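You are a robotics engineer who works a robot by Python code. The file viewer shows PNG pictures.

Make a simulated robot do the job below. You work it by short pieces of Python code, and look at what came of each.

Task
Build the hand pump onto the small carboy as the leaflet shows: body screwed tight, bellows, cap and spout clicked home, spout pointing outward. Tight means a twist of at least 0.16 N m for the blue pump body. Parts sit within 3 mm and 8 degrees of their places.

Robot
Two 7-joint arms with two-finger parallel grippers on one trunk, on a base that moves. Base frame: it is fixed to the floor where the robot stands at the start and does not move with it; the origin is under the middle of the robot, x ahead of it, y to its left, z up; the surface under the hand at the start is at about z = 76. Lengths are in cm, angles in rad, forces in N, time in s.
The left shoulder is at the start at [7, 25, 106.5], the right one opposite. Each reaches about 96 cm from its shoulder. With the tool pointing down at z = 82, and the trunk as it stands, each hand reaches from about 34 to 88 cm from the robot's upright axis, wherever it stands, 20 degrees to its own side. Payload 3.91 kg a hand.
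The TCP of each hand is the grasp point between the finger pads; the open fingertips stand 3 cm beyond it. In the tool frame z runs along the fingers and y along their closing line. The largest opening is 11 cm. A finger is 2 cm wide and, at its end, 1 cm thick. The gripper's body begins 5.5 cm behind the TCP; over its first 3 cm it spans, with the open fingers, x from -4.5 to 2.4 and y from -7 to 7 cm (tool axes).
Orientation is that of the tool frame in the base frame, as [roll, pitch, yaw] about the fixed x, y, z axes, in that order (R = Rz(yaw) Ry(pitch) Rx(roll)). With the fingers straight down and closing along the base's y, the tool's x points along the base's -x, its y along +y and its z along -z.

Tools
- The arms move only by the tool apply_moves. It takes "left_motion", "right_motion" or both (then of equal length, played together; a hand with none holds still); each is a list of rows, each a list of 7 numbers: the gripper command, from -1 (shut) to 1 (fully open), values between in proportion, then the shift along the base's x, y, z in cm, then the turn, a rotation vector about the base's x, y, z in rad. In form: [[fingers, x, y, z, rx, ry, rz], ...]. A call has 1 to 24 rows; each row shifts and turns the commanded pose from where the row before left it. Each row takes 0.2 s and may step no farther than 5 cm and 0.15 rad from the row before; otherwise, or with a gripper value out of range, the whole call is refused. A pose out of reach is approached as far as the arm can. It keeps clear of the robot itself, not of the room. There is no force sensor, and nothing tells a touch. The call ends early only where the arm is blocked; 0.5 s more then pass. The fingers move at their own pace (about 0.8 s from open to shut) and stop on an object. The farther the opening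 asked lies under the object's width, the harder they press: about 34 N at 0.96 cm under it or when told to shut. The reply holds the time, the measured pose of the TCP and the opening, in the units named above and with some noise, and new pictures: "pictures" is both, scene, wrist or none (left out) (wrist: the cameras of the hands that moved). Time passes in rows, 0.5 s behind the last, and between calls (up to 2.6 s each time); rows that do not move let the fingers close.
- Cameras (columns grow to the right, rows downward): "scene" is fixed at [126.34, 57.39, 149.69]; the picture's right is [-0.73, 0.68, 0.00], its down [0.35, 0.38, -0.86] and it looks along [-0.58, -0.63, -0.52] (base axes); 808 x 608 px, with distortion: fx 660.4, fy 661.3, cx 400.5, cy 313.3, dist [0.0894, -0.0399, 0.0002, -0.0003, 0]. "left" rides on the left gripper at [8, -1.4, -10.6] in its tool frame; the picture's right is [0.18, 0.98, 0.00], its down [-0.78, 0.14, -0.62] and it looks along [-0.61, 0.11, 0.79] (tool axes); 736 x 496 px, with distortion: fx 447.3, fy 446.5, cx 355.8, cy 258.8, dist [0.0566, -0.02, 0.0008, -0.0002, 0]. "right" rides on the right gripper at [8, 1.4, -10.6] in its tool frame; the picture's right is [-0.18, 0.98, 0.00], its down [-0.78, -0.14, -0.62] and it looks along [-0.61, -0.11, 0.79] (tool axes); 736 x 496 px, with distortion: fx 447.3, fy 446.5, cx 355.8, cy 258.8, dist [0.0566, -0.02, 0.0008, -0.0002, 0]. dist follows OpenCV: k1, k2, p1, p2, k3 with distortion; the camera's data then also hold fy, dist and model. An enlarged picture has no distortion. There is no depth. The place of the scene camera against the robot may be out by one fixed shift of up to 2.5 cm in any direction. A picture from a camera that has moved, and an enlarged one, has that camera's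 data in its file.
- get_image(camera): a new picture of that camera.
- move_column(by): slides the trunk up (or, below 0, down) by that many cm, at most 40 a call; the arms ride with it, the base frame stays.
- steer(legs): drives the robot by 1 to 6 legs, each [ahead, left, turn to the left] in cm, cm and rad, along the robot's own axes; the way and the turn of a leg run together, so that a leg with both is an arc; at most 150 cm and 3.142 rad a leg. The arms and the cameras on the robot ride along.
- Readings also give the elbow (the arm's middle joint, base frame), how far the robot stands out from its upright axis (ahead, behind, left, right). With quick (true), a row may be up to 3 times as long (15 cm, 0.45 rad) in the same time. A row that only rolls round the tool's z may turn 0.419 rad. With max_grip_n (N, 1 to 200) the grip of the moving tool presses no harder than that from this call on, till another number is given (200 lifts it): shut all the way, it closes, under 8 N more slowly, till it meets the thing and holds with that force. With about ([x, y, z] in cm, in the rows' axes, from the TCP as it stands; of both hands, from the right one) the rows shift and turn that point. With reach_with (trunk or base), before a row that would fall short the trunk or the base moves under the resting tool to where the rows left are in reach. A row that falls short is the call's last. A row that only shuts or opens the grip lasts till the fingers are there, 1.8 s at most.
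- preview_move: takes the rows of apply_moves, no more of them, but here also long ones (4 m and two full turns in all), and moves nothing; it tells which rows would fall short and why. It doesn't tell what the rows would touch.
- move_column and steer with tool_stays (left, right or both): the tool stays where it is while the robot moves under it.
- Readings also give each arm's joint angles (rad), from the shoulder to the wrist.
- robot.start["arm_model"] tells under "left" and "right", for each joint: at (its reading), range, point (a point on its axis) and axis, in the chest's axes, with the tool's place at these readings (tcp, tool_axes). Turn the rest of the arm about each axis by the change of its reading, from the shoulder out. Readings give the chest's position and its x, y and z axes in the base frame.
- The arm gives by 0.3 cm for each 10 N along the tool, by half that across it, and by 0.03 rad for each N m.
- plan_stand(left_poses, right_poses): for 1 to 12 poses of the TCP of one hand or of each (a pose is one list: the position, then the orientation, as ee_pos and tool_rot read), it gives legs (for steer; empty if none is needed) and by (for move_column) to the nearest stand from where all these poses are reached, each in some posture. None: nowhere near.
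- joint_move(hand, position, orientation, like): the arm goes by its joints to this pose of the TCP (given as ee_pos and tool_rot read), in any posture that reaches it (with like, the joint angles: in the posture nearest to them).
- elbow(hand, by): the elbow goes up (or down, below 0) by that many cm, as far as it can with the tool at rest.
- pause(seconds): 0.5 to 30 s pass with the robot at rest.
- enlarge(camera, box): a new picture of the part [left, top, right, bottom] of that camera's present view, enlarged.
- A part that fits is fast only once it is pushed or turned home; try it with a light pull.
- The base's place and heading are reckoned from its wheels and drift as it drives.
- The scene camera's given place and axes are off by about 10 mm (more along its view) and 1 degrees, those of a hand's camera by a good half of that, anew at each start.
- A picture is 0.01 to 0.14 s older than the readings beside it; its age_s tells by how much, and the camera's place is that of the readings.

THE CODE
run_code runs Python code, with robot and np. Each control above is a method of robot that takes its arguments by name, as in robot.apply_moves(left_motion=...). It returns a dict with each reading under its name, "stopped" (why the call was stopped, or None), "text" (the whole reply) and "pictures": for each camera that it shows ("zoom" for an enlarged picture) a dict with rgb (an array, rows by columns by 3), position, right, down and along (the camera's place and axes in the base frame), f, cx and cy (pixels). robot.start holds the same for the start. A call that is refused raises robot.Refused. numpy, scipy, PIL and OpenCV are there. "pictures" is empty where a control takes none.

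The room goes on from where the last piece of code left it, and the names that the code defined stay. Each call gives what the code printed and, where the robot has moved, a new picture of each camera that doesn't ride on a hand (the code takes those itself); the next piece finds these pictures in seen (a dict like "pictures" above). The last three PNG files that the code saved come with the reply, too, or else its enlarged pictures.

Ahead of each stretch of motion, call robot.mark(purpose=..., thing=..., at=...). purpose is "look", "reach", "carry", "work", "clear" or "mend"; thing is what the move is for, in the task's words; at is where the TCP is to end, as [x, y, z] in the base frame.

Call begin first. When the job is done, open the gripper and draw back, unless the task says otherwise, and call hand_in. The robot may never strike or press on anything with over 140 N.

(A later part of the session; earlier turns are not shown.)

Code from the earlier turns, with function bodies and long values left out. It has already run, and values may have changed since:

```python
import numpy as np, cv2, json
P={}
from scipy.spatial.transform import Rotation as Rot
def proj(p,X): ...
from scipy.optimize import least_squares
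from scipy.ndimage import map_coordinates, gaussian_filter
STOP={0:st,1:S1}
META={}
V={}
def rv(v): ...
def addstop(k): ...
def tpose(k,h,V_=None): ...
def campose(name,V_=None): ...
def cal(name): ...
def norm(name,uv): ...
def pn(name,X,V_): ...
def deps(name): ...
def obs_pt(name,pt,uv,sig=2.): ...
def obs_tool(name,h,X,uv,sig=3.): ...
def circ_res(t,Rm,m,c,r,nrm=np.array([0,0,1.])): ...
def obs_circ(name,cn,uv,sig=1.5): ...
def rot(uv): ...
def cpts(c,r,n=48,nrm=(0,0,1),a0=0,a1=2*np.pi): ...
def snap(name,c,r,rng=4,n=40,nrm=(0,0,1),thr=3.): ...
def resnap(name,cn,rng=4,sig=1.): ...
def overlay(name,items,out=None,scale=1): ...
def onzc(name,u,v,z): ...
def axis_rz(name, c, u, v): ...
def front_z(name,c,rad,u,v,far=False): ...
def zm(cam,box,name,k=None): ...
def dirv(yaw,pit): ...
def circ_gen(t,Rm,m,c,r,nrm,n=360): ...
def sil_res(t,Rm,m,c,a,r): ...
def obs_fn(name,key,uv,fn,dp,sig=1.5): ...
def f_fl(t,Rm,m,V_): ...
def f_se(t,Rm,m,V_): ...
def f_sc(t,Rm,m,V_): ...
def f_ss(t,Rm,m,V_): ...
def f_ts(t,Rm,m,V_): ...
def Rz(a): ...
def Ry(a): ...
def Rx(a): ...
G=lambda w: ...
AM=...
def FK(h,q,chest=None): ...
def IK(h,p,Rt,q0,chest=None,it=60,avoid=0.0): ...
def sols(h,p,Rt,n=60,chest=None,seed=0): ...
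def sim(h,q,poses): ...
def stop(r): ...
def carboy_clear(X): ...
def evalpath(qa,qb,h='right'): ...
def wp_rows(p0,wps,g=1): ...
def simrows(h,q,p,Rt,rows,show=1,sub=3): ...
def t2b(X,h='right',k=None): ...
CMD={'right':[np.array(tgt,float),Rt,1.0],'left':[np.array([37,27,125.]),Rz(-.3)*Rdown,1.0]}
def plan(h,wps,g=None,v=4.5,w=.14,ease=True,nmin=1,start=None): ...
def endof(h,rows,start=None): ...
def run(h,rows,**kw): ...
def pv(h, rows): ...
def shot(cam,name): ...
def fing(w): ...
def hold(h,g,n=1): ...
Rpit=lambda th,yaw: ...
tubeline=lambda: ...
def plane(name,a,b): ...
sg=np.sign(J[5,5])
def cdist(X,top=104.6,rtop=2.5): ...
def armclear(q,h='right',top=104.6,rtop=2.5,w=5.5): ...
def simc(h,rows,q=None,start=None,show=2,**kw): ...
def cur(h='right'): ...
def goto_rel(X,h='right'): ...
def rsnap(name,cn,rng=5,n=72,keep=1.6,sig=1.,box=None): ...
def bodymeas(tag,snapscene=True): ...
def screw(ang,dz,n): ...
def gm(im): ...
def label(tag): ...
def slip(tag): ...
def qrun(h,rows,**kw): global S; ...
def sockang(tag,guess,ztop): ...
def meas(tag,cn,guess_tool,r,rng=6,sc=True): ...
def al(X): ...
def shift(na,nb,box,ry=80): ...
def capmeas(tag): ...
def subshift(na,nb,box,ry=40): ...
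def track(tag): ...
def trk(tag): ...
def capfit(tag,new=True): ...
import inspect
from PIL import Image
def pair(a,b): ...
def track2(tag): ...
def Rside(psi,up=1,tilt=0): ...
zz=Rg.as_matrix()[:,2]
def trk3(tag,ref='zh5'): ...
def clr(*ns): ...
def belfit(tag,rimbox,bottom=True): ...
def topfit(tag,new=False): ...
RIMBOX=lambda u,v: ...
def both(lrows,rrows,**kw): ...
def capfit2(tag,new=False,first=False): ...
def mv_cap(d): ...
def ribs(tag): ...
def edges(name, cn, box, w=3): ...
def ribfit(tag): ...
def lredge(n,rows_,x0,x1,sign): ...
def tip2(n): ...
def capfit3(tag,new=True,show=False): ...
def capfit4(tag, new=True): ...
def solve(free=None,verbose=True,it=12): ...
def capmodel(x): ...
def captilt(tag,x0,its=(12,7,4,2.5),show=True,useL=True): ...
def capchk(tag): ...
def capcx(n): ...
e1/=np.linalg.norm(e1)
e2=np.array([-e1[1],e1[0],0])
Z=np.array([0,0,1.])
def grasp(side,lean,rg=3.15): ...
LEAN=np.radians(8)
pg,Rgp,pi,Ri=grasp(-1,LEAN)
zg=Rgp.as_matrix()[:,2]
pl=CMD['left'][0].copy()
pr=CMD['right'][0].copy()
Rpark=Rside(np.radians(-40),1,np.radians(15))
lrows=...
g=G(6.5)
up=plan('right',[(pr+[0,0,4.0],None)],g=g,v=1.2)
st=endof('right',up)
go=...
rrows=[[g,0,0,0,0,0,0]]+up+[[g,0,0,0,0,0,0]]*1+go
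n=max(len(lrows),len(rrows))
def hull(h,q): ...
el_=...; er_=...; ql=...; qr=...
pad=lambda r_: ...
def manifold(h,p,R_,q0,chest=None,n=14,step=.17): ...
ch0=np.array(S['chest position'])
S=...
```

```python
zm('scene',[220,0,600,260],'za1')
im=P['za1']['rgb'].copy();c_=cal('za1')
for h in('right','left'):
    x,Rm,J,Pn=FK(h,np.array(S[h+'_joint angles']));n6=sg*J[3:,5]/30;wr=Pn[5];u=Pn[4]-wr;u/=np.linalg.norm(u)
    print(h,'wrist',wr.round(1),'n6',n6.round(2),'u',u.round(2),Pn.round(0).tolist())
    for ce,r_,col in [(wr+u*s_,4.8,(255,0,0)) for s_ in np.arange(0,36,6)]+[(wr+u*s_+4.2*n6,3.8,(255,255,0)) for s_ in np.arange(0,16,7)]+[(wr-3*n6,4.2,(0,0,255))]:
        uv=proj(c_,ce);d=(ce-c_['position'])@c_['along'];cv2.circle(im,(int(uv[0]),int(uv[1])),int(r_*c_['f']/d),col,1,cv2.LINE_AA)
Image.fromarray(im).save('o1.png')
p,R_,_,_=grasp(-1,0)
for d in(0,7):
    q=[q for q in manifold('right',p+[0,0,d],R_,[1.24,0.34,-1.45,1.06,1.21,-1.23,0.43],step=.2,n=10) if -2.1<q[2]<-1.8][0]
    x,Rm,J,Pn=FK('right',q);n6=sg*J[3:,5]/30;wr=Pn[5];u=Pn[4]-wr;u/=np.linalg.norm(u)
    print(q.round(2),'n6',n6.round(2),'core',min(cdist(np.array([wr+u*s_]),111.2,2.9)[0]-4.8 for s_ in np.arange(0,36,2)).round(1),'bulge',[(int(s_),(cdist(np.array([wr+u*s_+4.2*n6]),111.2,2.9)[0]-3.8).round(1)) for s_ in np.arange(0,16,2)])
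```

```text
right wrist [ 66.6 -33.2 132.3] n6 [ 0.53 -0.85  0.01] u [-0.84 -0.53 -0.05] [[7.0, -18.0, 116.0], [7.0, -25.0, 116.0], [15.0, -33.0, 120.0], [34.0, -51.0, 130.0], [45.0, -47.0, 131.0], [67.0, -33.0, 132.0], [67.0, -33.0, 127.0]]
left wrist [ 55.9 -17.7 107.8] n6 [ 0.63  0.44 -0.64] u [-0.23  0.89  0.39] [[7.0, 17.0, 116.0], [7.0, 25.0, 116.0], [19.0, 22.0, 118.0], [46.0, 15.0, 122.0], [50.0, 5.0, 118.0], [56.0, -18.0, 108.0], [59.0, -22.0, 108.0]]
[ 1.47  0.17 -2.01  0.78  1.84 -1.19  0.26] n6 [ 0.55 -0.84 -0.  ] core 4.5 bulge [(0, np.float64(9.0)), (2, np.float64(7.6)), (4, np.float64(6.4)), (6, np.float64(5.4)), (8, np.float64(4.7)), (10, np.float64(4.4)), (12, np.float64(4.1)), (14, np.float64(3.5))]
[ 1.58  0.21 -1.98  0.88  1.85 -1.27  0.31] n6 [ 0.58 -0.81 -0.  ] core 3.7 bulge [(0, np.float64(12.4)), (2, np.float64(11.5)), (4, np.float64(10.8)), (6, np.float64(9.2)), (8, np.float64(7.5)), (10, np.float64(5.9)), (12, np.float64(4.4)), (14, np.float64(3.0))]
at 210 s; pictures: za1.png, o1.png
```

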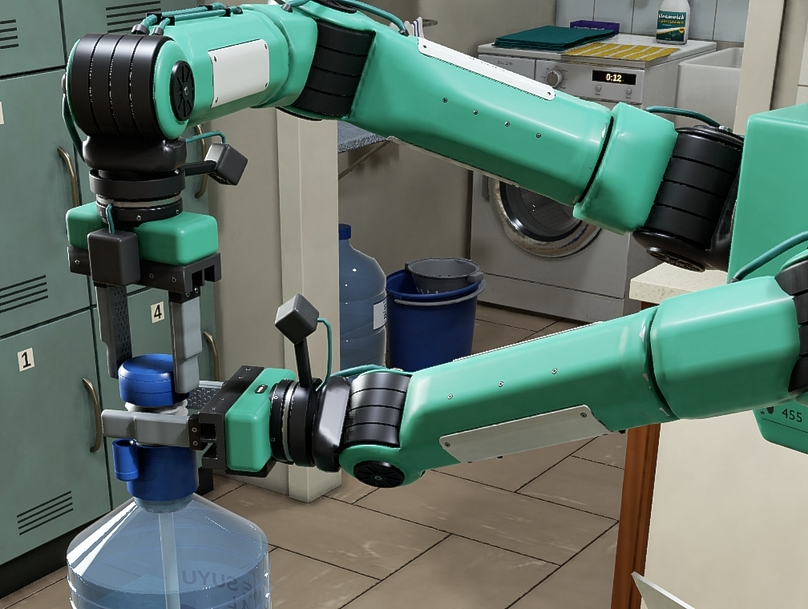

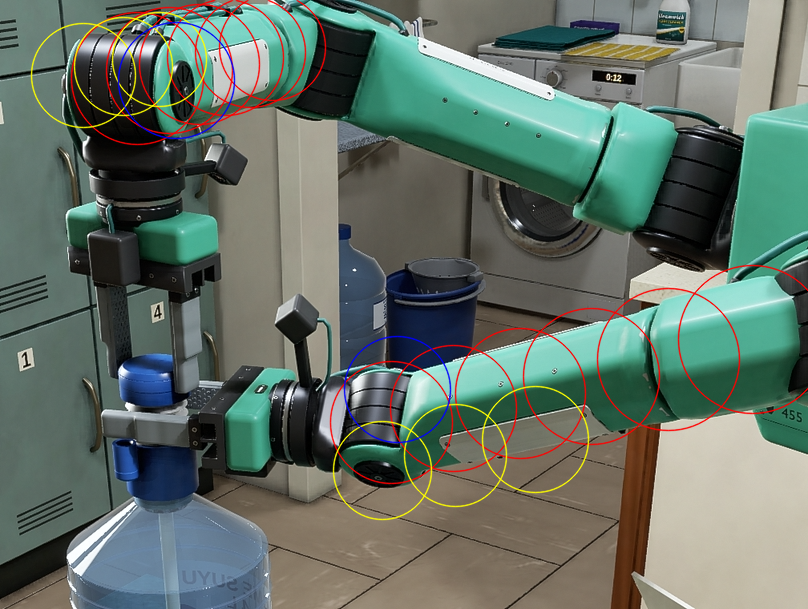

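```python
LEAN=np.radians(2)
pg,Rgp,pi,Ri=grasp(-1,LEAN,3.1)
zg=Rgp.as_matrix()[:,2]
Rpark=Rside(np.radians(-45),1,np.radians(10))
lrows=[[G(7.6),0,0,0,0,0,0]]+plan('left',[(pl-4*zz+[0,0,0.35],None),(pl-9*zz+[0,0,2.0],None),(np.array([55,-12,121.]),Rside(np.radians(-50),1,np.radians(5))),(np.array([51,1,130.]),Rpark)],g=G(7.6),v=4.2)
g=G(6.8)
up=plan('right',[(pr+[0,0,4.2],None)],g=g,v=1.3)
st=endof('right',up)
pre=pg+[0.6,1.2,7.0]
go=plan('right',[(np.array([71,-26.5,117.2]),None),(np.array([77,-13.5,107.]),Rgp),(np.array([77.6,-10.8,96.]),None),(pre,None)],g=G(2.6),v=4.3,start=st)
rrows=[[g,0,0,0,0,0,0]]+up+[[g,0,0,0,0,0,0]]+go
n=max(len(lrows),len(rrows));ql=np.array(S['left_joint angles']);qr=np.array(S['right_joint angles']);el_=CMD['left'];er_=CMD['right'];gap=[];clr_=[]
for i in range(n):
    if i<len(lrows): ql,_,_=simrows('left',ql,el_[0],el_[1],[lrows[i]],show=0);el_=endof('left',[lrows[i]],el_)
    if i<len(rrows): qr,_,_=simrows('right',qr,er_[0],er_[1],[rrows[i]],show=0);er_=endof('right',[rrows[i]],er_)
    A,Pl=hull('left',ql);B,Pr=hull('right',qr);gap.append(round(float(min(np.linalg.norm(a-b)-ra-rb for a,ra in A for b,rb in B)),1));clr_.append(float(armclear(qr,'right',111.2,2.9,3)[0]))
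print(n,gap,clr_)
t_=robot.preview_move(left_motion=pad(lrows),right_motion=pad(rrows))['text'];print(t_)
if t_.startswith('every row') and min(clr_)>3:
    robot.mark(purpose='reach',thing='spout',at=[float(x) for x in pg])
    both(lrows,rrows,max_grip_n=200)
    print(armclear(np.array(S['right_joint angles']),'right',111.2,2.9,3))
    zm('right',[130,0,610,330],'rs2');zm('scene',[295,385,395,460],'zs2');zm('scene',[245,140,345,225],'zm27');print('rib',tip2('zm27'),'cap',subshift('zm13','zm27',(262,290,440,392),28))
```

```text
19 [0.3, 1.7, 1.6, 2.7, 5.4, 8.4, 10.1, 11.0, 11.8, 13.3, 15.8, 16.9, 16.8, 16.1, 16.3, 17.3, 18.9, 20.7, 21.5] [15.6, 16.2, 17.2, 18.1, 19.1, 19.5, 19.5, 19.4, 19.2, 18.6, 17.2, 15.4, 13.5, 11.2, 8.9, 6.8, 5.0, 4.0, 3.8]
every row is in reach
t 215.0 stopped None
left [51.25, 1.15, 129.84] [3.138, -1.397, -0.781] gap 7.62 q [2.679, 0.595, -2.234, 2.26, 0.33, -0.445, -1.014] elb [23.27, 46.2, 146.18]
right [77.31, -11.73, 86.46] [3.139, 0.035, -2.827] gap 2.57 q [1.585, 0.213, -1.965, 0.897, 1.82, -1.239, 0.333] elb [46.5, -31.65, 116.02]
[ 3.7  8.8  9.  13.1]
rib [-0.14 -0.04] cap [-0.09  0.12  0.87]
at 215 s; pictures: scene, rs2.png, zs2.png, zm27.png
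```

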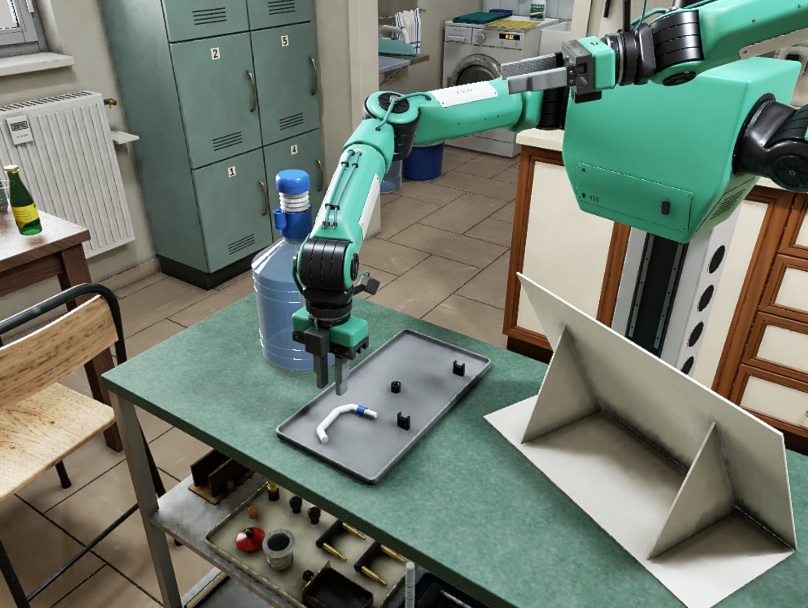

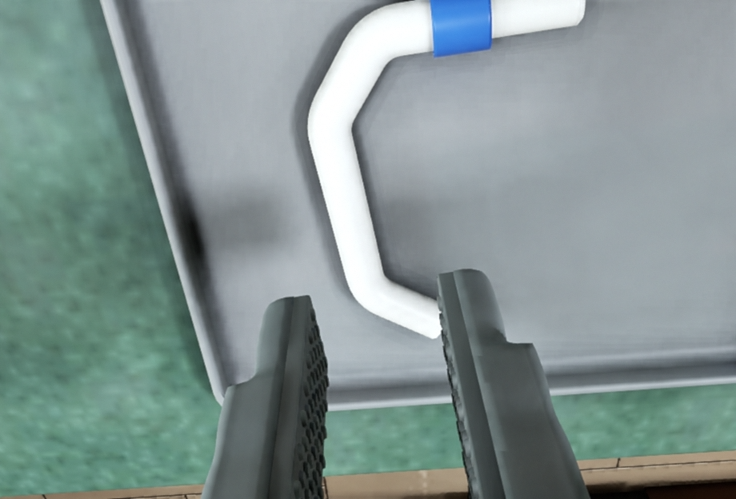

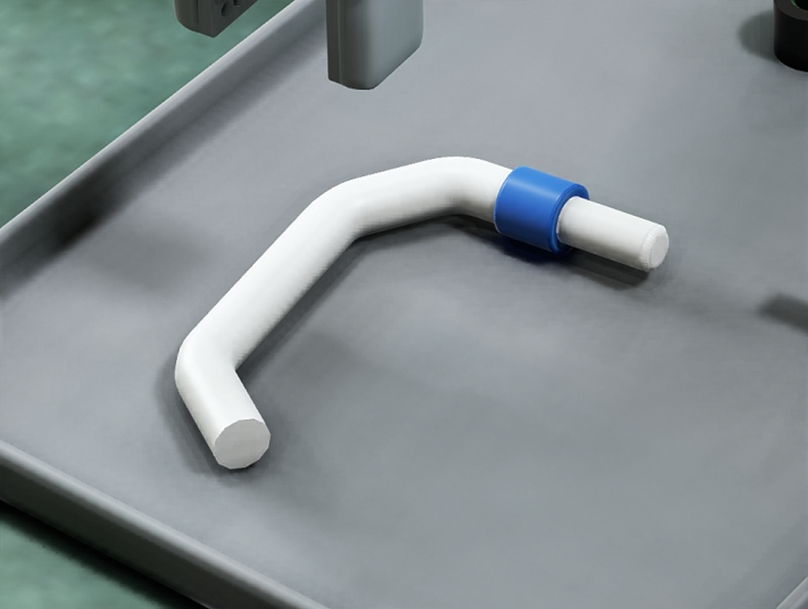

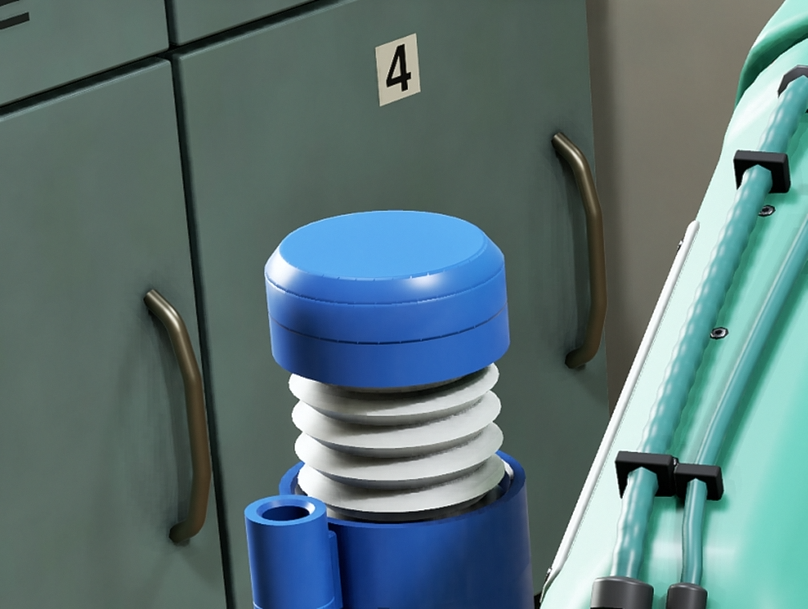

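```python
def edge_snap(name,uv,nn,rng,thr=2.5):
    im=gaussian_filter(P[name]['rgb'].astype(float),(.8,.8,0));H,W=im.shape[:2];ss=np.arange(-rng,rng+.01,.25);out=[]
    for q,m in zip(uv,nn):
        t=np.array([-m[1],m[0]])
        if not(3<q[0]-rng*abs(m[0]) and q[0]+rng*abs(m[0])<W-3 and 2<q[1]-rng*abs(m[1]) and q[1]+rng*abs(m[1])<H-3): out.append(None);continue
        pr=0
        for o in(-1.5,0,1.5):
            xy=q+o*t+ss[:,None]*m;pr=pr+np.stack([map_coordinates(im[...,k],[xy[:,1],xy[:,0]],order=1,mode='nearest') for k in range(3)],1)/3
        gr=np.linalg.norm(np.gradient(gaussian_filter(pr,(2,0),mode='nearest'),.25,axis=0),axis=1);i=gr.argmax()
        out.append(q+ss[i]*m if 2<i<len(ss)-3 and gr[i]>thr else None)
    return out
# shape: h of B1, B2(r,h), B3(r,h), tip(r,h), radii plug, collar, tube, collar h0,h1
SH=np.array([4.8,1.84,6.6,7.56,6.46,9.0,4.2,0.5,0.78,0.6,2.25,3.7])
def sp_geo(pose,sh):
    p,Rm=pose;W=lambda r,h:p+Rm@[r,-h,0]   # spout axes: e1, e2 (plug direction), normal
    segs={'plug':(W(0,.3),W(0,sh[10]-.25),sh[7]),'collar':(W(0,sh[10]+.25),W(0,sh[11]-.25),sh[8]),'riser':(W(0,sh[11]+.3),W(0,sh[0]-.35),sh[9])}
    nd=[W(0,sh[0]),W(*sh[1:3]),W(*sh[3:5]),W(*sh[5:7])]
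    for n_,i in(('diag',0),('long',1),('tip',2)):
        d=nd[i+1]-nd[i];d/=np.linalg.norm(d);segs[n_]=(nd[i]+.5*d,nd[i+1]-.5*d,sh[9])
    circ={'c0':(W(0,sh[10]),sh[8]-.03,Rm[:,1]),'c1':(W(0,sh[11]),sh[8]-.03,Rm[:,1]),'end':(W(0,0),sh[7]-.08,Rm[:,1])}
    return segs,circ
def sil(name,a,b,R_,n):
    c=cal(name)['position'];X=a+np.linspace(0,1,n)[:,None]*(b-a);d=(b-a)/np.linalg.norm(b-a);out=[]
    for sg_ in(-1,1):
        m=np.cross(d,X-c);m/=np.linalg.norm(m,axis=1)[:,None];uv=proj(cal(name),X+sg_*R_*m);u0=proj(cal(name),X);tg=proj(cal(name),X+sg_*R_*m+.01*d)-uv;tg/=np.linalg.norm(tg,axis=1)[:,None];nn=np.c_[tg[:,1],-tg[:,0]]
        out.append((uv,nn))
    return np.vstack([o[0] for o in out]),np.vstack([o[1] for o in out])
def rays(name,uv):
    m=norm(name,uv);return np.c_[m,np.ones(len(m))]
def sp_obs(names,pose,sh,rng,skip={},mask={}):
    segs,circ=sp_geo(pose,sh);obs=[]
    for nm in names:
        mk=mask.get(nm,lambda u,v:True)
        for k_,(a,b,R_) in segs.items():
            if k_ in skip.get(nm,()): continue
            n=max(2,int(np.linalg.norm(b-a)/.2));uv,nn=sil(nm,a,b,R_,n);e=[q for q,q0 in zip(edge_snap(nm,uv,nn,rng),uv) if q is not None and mk(*q0)]
            if e: obs.append((nm,'s',k_,np.array(e),rays(nm,np.array(e))))
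        for k_,(c,R_,ax_) in circ.items():
            if k_ in skip.get(nm,()): continue
            X=cpts(c,R_,40,ax_);cp=cal(nm)['position'];rad=(X-c)/R_;vw=(cp-c)/np.linalg.norm(cp-c);vis=(rad@vw>.35)
            uv=proj(cal(nm),X);tg=np.roll(uv,-1,0)-np.roll(uv,1,0);tg/=np.linalg.norm(tg,axis=1)[:,None];nn=np.c_[tg[:,1],-tg[:,0]]
            e=[q for q,q0 in zip(edge_snap(nm,uv[vis],nn[vis],min(rng,5)),uv[vis]) if q is not None and mk(*q0)]
            if e and k_!='end': obs.append((nm,'c',k_,np.array(e),rays(nm,np.array(e))))
    return obs
def sp_res(obs,pose,sh,cams=None):
    segs,circ=sp_geo(pose,sh);out=[]
    for nm,kind,k_,uv,ry in obs:
        t,Rm=campose(nm) if cams is None else cams[nm];D=ry@Rm.T;f=P[nm]['f']
        if kind=='s':
            a,b,R_=segs[k_];d=(b-a)/np.linalg.norm(b-a);m=np.cross(D,d);m/=np.linalg.norm(m,axis=1)[:,None]
            out.append((np.abs(m@(a-t))-R_)*f/((a-t)@Rm[:,2]))
        else:
            c,R_,ax_=circ[k_];X=(cpts(c,R_,240,ax_)-t)@Rm;cu=X[:,:2]/X[:,2:];vis=((cpts(c,R_,240,ax_)-c)@(t-c))>0;j=np.where(vis[None],((ry[:,None,:2]-cu[None])**2).sum(2),9).argmin(1);tg=np.roll(cu,-1,0)[j]-np.roll(cu,1,0)[j];tg/=np.linalg.norm(tg,axis=1)[:,None]
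            dd=ry[:,:2]-cu[j];out.append((dd[:,0]*tg[:,1]-dd[:,1]*tg[:,0])*f*.5)
    return np.concatenate(out)
def sp_draw(name,pose,sh,out,obs=()):
    segs,circ=sp_geo(pose,sh);im=cv2.resize(P[name]['rgb'],None,fx=1.5,fy=1.5,interpolation=cv2.INTER_CUBIC)
    pts=[sil(name,a,b,R_,8)[0] for a,b,R_ in segs.values()]+[proj(cal(name),cpts(c,R_,24,ax_)) for c,R_,ax_ in circ.values()]
    for q in np.vstack(pts):
        if np.abs(q).max()<3000: cv2.circle(im,tuple(int(x) for x in np.round(((q+.5)*1.5-.5)*16)),20,(255,0,0),-1,cv2.LINE_AA,4)
    Image.fromarray(im).save(out+'.png')
zm('right',[60,0,660,400],'rs2b')
pose=(np.array([71.45,-7.45,77.12]),np.c_[e1,e2,Z])
for rng in(14,9,6,4,3):
    obs=sp_obs(['zs2','rs2'],pose,SH,rng,mask={'rs2':lambda u,v:u<432 or v<100})
    p_,R0=pose;sh0=SH.copy()
    def fn(x):
        sh=sh0+np.r_[x[6:16],0,x[16]];return np.r_[sp_res(obs,(p_+x[:3],rv(x[3:6])@R0),sh),x[6:13]/.3,x[13:16]/.03,x[16]/.2,x[3:5]/.1]
    s=least_squares(fn,np.zeros(17),loss='cauchy',f_scale=1.2);x=s.x;pose=(p_+x[:3],rv(x[3:6])@R0);SH=sh0+np.r_[x[6:16],0,x[16]]
print(pose[0],pose[1].round(3),SH.round(3),np.sqrt(np.median(s.fun**2)))
sp_draw('zs2',pose,SH,'o1');sp_draw('rs2',pose,SH,'o2')
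for k_,(a,b,R_) in sp_geo(pose,SH)[0].items(): print(k_,a.round(2),b.round(2))
```

```text
[71.645 -7.318 77.367] [[ 0.96  -0.274  0.057]
 [ 0.277  0.959 -0.056]
 [-0.039  0.069  0.997]] [5.112 2.012 6.743 7.217 6.411 8.786 4.092 0.5   0.746 0.595 2.25  3.608] 0.3447377897936068
plug [71.73 -7.61 77.35] [72.19 -9.24 77.23]
collar [72.33 -9.72 77.19] [ 72.57 -10.54  77.13]
riser [ 72.72 -11.07  77.1 ] [ 72.95 -11.89  77.04]
diag [ 73.51 -12.42  76.98] [ 74.97 -13.03  76.86]
long [ 75.89 -13.06  76.8 ] [ 79.86 -11.64  76.66]
tip [ 80.49 -10.99  76.66] [81.05 -9.28 76.72]
at 215 s; pictures: rs2b.png, o1.png, o2.png
```

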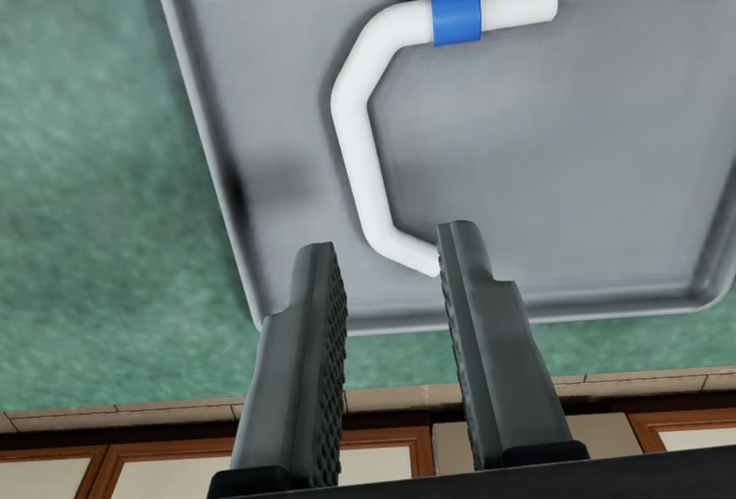

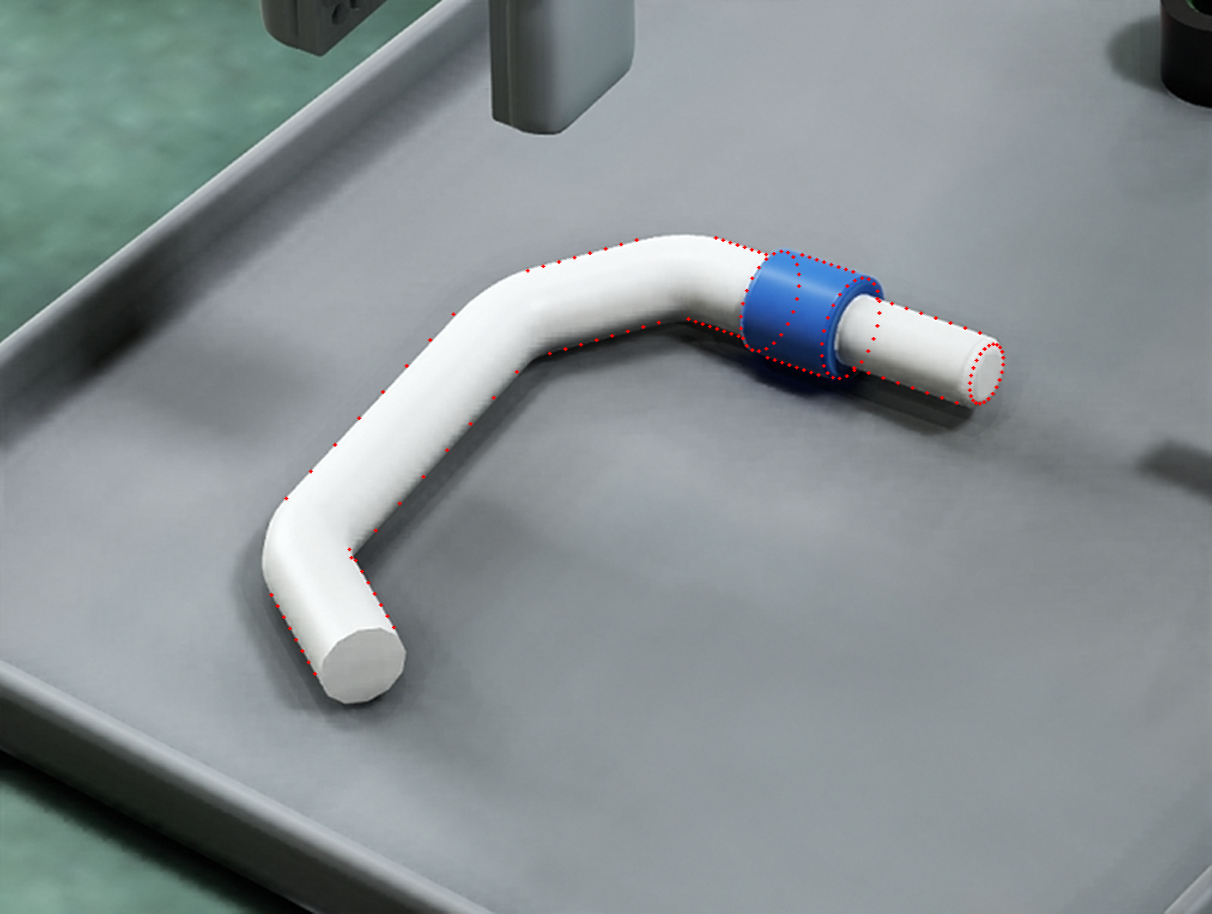

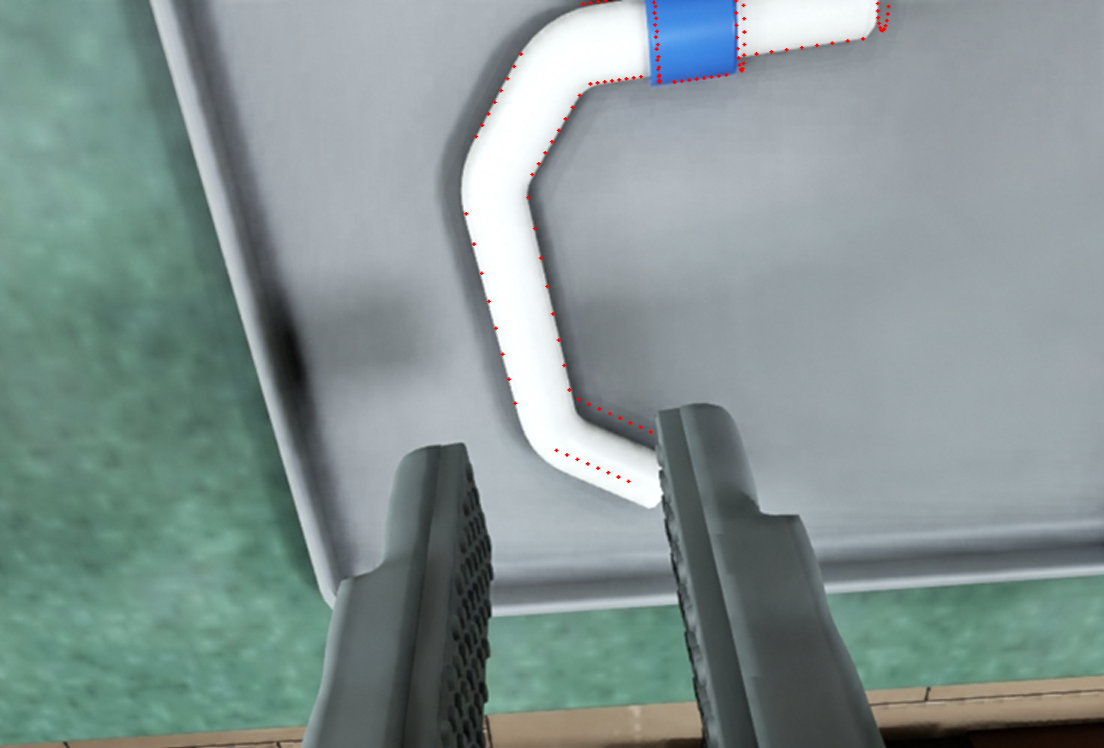

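```python
def edge_pol(name,uv,nn,rng,kind,thr=2.0):
    im=gaussian_filter(P[name]['rgb'].astype(float),(.7,.7,0));H,W=im.shape[:2];ss=np.arange(-rng,rng+.01,.25);out=[]
    A=im[...,0] if kind=='w' else im[...,2]-im[...,0]
    for q,m in zip(uv,nn):
        t=np.array([-m[1],m[0]])
        if not(1<q[0]<W-2 and 1<q[1]<H-2): out.append(None);continue
        pr=0
        for o in(-1.5,0,1.5):
            xy=q+o*t+ss[:,None]*m;pr=pr+map_coordinates(A,[xy[:,1],xy[:,0]],order=1,mode='nearest')/3
        gr=-np.gradient(gaussian_filter(pr,2,mode='nearest'),.25);i=gr.argmax()
        out.append(q+ss[i]*m if 2<i<len(ss)-3 and gr[i]>thr else None)
    return out
def sil(name,a,b,R_,n):
    cc=cal(name);c=cc['position'];X=a+np.linspace(0,1,n)[:,None]*(b-a);d=(b-a)/np.linalg.norm(b-a);out=[]
    for sg_ in(-1,1):
        m=np.cross(d,X-c);m/=np.linalg.norm(m,axis=1)[:,None];uv=proj(cc,X+sg_*R_*m);u0=proj(cc,X);tg=proj(cc,X+sg_*R_*m+.01*d)-uv;tg/=np.linalg.norm(tg,axis=1)[:,None];nn=np.c_[tg[:,1],-tg[:,0]];nn*=np.sign(((uv-u0)*nn).sum(1))[:,None]
        out.append((uv,nn))
    return np.vstack([o[0] for o in out]),np.vstack([o[1] for o in out])
def sp_obs(names,pose,sh,rng,skip={},mask={}):
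    segs,circ=sp_geo(pose,sh);obs=[]
    for nm in names:
        mk=mask.get(nm,lambda u,v:True);cc=cal(nm)
        for k_,(a,b,R_) in segs.items():
            if k_ in skip.get(nm,()): continue
            n=max(2,int(np.linalg.norm(b-a)/.2));uv,nn=sil(nm,a,b,R_,n);e=[q for q,q0 in zip(edge_pol(nm,uv,nn,rng,'b' if k_=='collar' else 'w'),uv) if q is not None and mk(*q0)]
            if e: obs.append((nm,'s',k_,np.array(e),rays(nm,np.array(e))))
        for k_,(c,R_,ax_) in circ.items():
            if k_ in skip.get(nm,()) or k_=='end': continue
            out_=ax_*(1 if k_=='c0' else -1);vw=cc['position']-c;vw/=np.linalg.norm(vw)
            if vw@out_>.12: continue   # that face is turned to the camera: its rim is no blue/white edge
            X=cpts(c,R_,60,ax_);rad=(X-c)/R_;vis=(rad@vw>.55*np.sqrt(1-(vw@ax_)**2))
            uv=proj(cc,X);tg=np.roll(uv,-1,0)-np.roll(uv,1,0);tg/=np.linalg.norm(tg,axis=1)[:,None];nn=np.c_[tg[:,1],-tg[:,0]];nn*=np.sign(((proj(cc,X+.05*out_)-uv)*nn).sum(1))[:,None]
            e=[q for q,q0 in zip(edge_pol(nm,uv[vis],nn[vis],rng,'b'),uv[vis]) if q is not None and mk(*q0)]
            if e: obs.append((nm,'c',k_,np.array(e),rays(nm,np.array(e))))
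    return obs
SH=np.array([4.9,1.84,6.6,7.56,6.46,9.0,4.2,0.5,0.75,0.6,2.25,3.65]);pose=(np.array([71.5,-7.45,77.2]),np.c_[e1,e2,Z]);k=META['rs2'][1];nr=f'n_right{k}';V[nr][:]=0
for rng in(18,12,8,5,3):
    obs=sp_obs(['zs2','rs2'],pose,SH,rng,mask={'rs2':lambda u,v:u<432 or v<100})
    p_,R0=pose;sh0=SH.copy();n0=V[nr].copy()
    def fn(x):
        sh=sh0+np.r_[x[6:16],0,x[16]];V[nr][:3]=n0[:3]+x[17:20];ps=(p_+x[:3],rv(x[3:6])@R0);sg_=sp_geo(ps,sh)[0]
        lying=np.array([sg_['collar'][1][2]-76.37-sh[8],sg_['long'][1][2]-76.37-sh[9]])
        return np.r_[sp_res(obs,ps,sh),x[6:13]/.3,x[13:16]/.03,x[16]/.2,V[nr][:3]/.08,(lying[0]-lying[1])/.03,lying.mean()/.08]
    s=least_squares(fn,np.zeros(20),loss='cauchy',f_scale=1.5);x=s.x;fn(x);pose=(p_+x[:3],rv(x[3:6])@R0);SH=sh0+np.r_[x[6:16],0,x[16]]
print(pose[0],pose[1].round(3),SH.round(3),np.sqrt(np.median(s.fun**2)),V[nr])
sp_draw('zs2',pose,SH,'o1');sp_draw('rs2',pose,SH,'o2')
for k_,(a,b,R_) in sp_geo(pose,SH)[0].items(): print(k_,a.round(2),b.round(2))
```

```text
[71.602 -7.311 77.321] [[ 0.959 -0.282  0.016]
 [ 0.282  0.958 -0.053]
 [-0.001  0.055  0.998]] [5.03  1.989 6.631 7.488 6.232 8.926 4.149 0.502 0.737 0.591 2.25  3.639] 0.1469845461749111 [-0.052  0.134 -0.078  0.     0.     0.   ]
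plug [71.69 -7.6  77.3 ] [72.16 -9.23 77.21]
collar [72.31 -9.71 77.18] [ 72.56 -10.56  77.13]
riser [ 72.71 -11.08  77.1 ] [ 72.92 -11.79  77.06]
diag [ 73.48 -12.32  77.02] [ 74.92 -12.91  76.97]
long [ 75.85 -12.93  76.95] [ 80.07 -11.34  76.97]
tip [ 80.7  -10.69  76.99] [81.18 -9.24 77.06]
at 215 s; pictures: o1.png, o2.png
```

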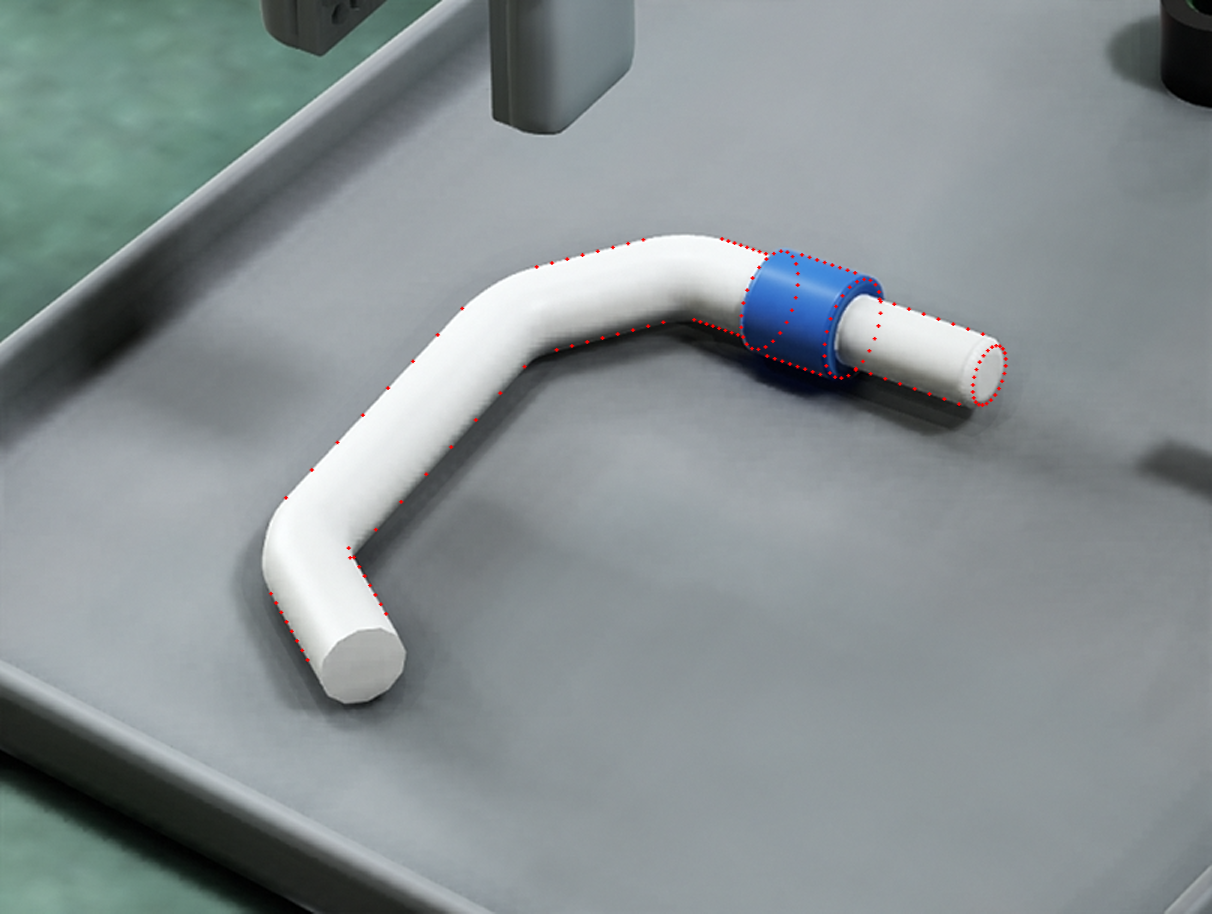

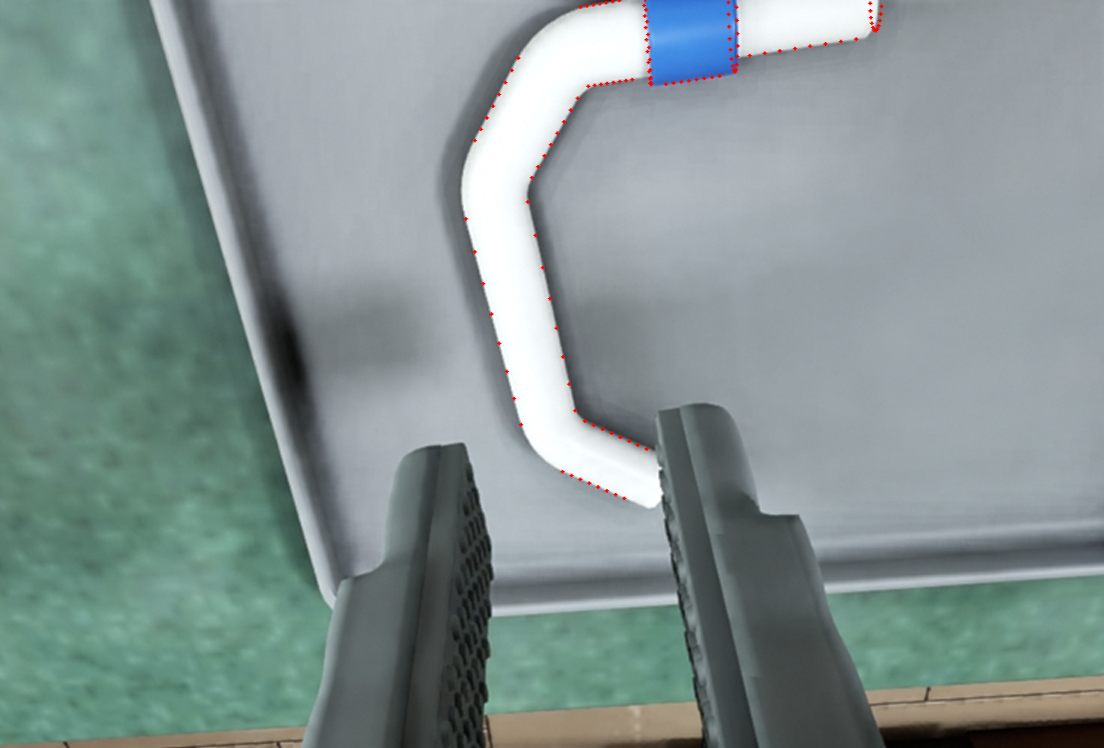

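```python
POSE0=pose
a,b,_=sp_geo(pose,SH)[0]['long'];dl=(b-a)/np.linalg.norm(b-a);dl[2]=0;dl/=np.linalg.norm(dl);B2=a-.5*dl
gp=B2+1.35*dl
print('rim foot',[(np.cross(dl,onzc('rs2',u,v,76.37)-gp)[2]).round(2) for u,v in((172,130),(200,235))])
z=-Z*np.cos(LEAN)+dl*np.sin(LEAN);x=-(dl*np.cos(LEAN)+Z*np.sin(LEAN));Rgp=Rot.from_matrix(np.c_[x,np.cross(z,x),z])
tipc=np.r_[gp[:2],76.37+0.13];pg=tipc-3*z
t,Rm=cur();off=t-CMD['right'][0];print(pg,'true-cmd',off)
tg=pg-0.6*off
rows=plan('right',[(tg+[0.05,0.1,2.6],Rgp),(tg+[0,0,0.8],None),(tg,None)],g=G(2.4),v=1.7)
q,e=simc('right',rows,top=111.2,rtop=2.9,w=2.4)
if pv('right',rows):
    run('right',rows)
    zm('right',[160,60,560,400],'rs3');zm('scene',[295,385,395,460],'zs3');print(armclear(np.array(S['right_joint angles']),'right',111.2,2.9,3))
    F=t2b([[sx,sy*yy,3] for sx in(-1,0,1) for sy in(-1,1) for yy in(1.2,2.2)]);overlay('zs3',[F],'o1')
```

```text
rim foot [np.float64(-4.36), np.float64(-4.77)]
[ 76.544 -12.666  79.498] true-cmd [ 0.222 -0.129 -0.102]
0 [ 76.878 -11.744  85.693] [ 1.565  0.212 -1.968  0.888  1.818 -1.23   0.316] [ 47. -31. 115.] 0.0 [ 3.5  8.4  8.5 13. ]
2 [ 76.509 -12.397  82.957] [ 1.529  0.22  -1.978  0.886  1.804 -1.193  0.285] [ 46. -32. 114.] 0.0 [ 3.   7.8  7.5 12.3]
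4 [ 76.41  -12.588  80.127] [ 1.486  0.207 -1.985  0.852  1.795 -1.162  0.262] [ 46. -31. 112.] 0.0 [ 3.   7.6  7.2 12.1]
5 [ 76.41  -12.588  79.559] [ 1.476  0.203 -1.986  0.842  1.793 -1.156  0.258] [ 46. -31. 112.] 0.0 [ 3.   7.6  7.2 12.1]
every row is in reach
t 216.6 stopped None
left [51.25, 1.1, 129.86] [3.138, -1.397, -0.781] gap 7.62 q [2.672, 0.595, -2.232, 2.264, 0.325, -0.452, -1.014] elb [23.58, 46.27, 146.23]
right [76.58, -12.7, 79.72] [3.139, 0.03, -2.791] gap 2.38 q [1.482, 0.206, -1.979, 0.848, 1.787, -1.161, 0.271] elb [46.38, -31.18, 112.29]
cmd [ 76.41  -12.588  79.559] err [ 0.17  -0.112  0.161] [ 0.001  0.006 -0.008]
[ 2.9  7.6  7.2 11.9]
at 217 s; pictures: scene, rs3.png, zs3.png, o1.png
```

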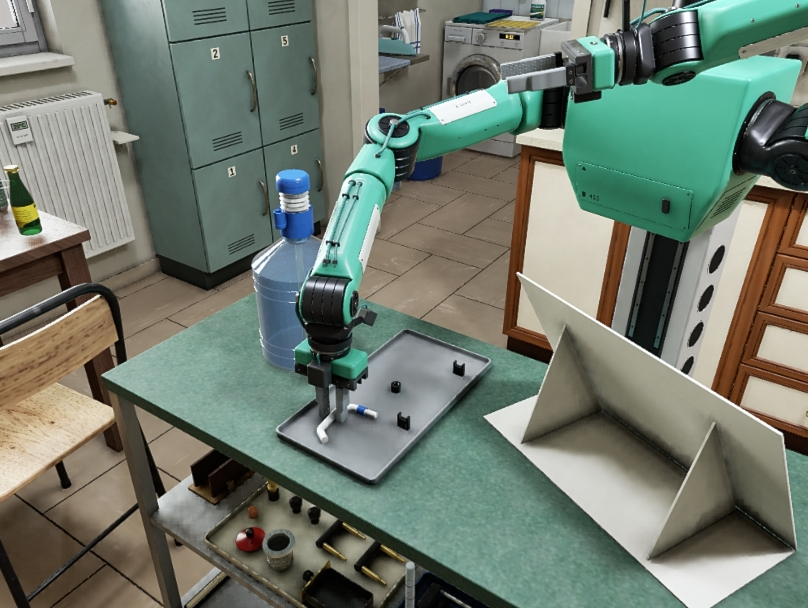

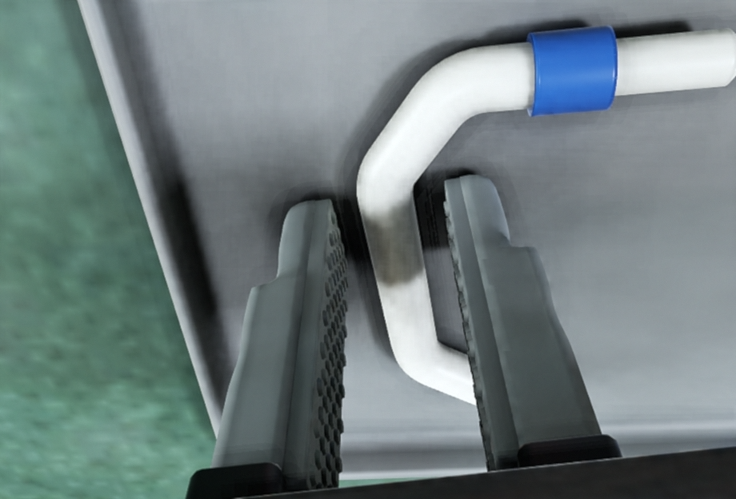

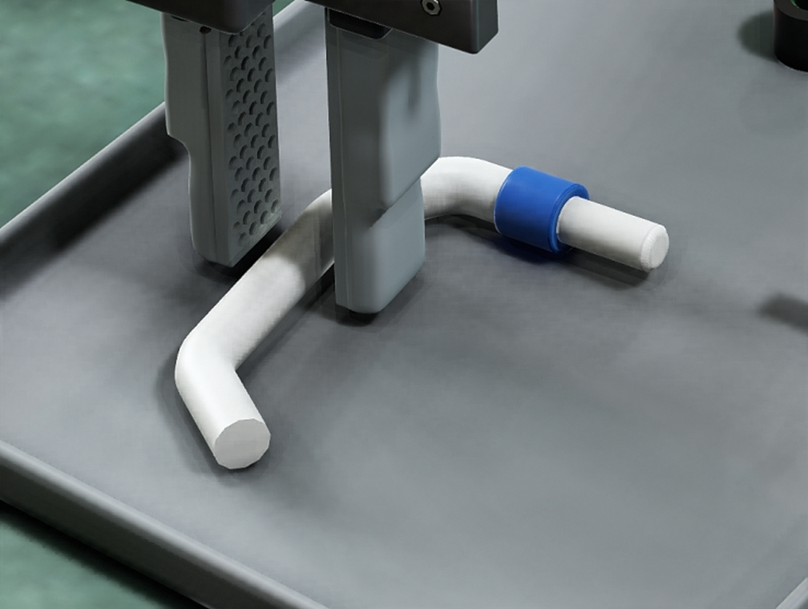

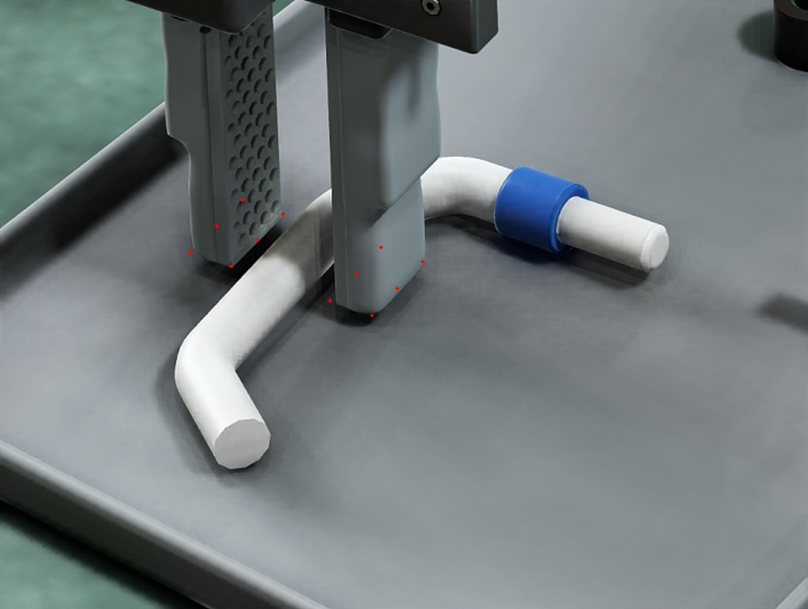

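```python
k=META['rs3'][1];nr=f'n_right{k}';V[nr][:]=0
for rng in(9,5,3):
    obs=sp_obs(['rs3'],POSE0,SH,rng,skip={'rs3':('long',)},mask={'rs3':lambda u,v:v<200 or (u<462 and v>300)})
    def fn(x):
        V[nr][:3]=x;return np.r_[sp_res(obs,POSE0,SH),x/.12]
    s=least_squares(fn,V[nr][:3].copy(),loss='cauchy',f_scale=1.5);fn(s.x)
t,Rm=cur();d=pg-t;print(V[nr],t,'to go',d,np.sqrt(np.median(s.fun**2)))
d=np.clip(d,-.3,.3)
qrun('right',[[G(2.4),*d,0,0,0.006],[G(1.8),0,0,0,0,0,0],[G(1.3),0,0,0,0,0,0],[-1,0,0,0,0,0,0]],max_grip_n=200);print(S['right_finger_gap'])
zm('right',[180,60,600,400],'rs4');zm('scene',[295,385,395,460],'zs4')
```

```text
[ 0.032  0.087 -0.024  0.     0.     0.   ] [ 76.612 -12.613  79.696] to go [-0.068 -0.053 -0.197] 0.26478873221234345
t 218.1 None [76.53, -12.67, 79.39] q7 0.271 err [ 0.187 -0.029  0.028] [-0.005  0.002 -0.003]
1.02
at 218 s; pictures: scene, rs4.png, zs4.png
```

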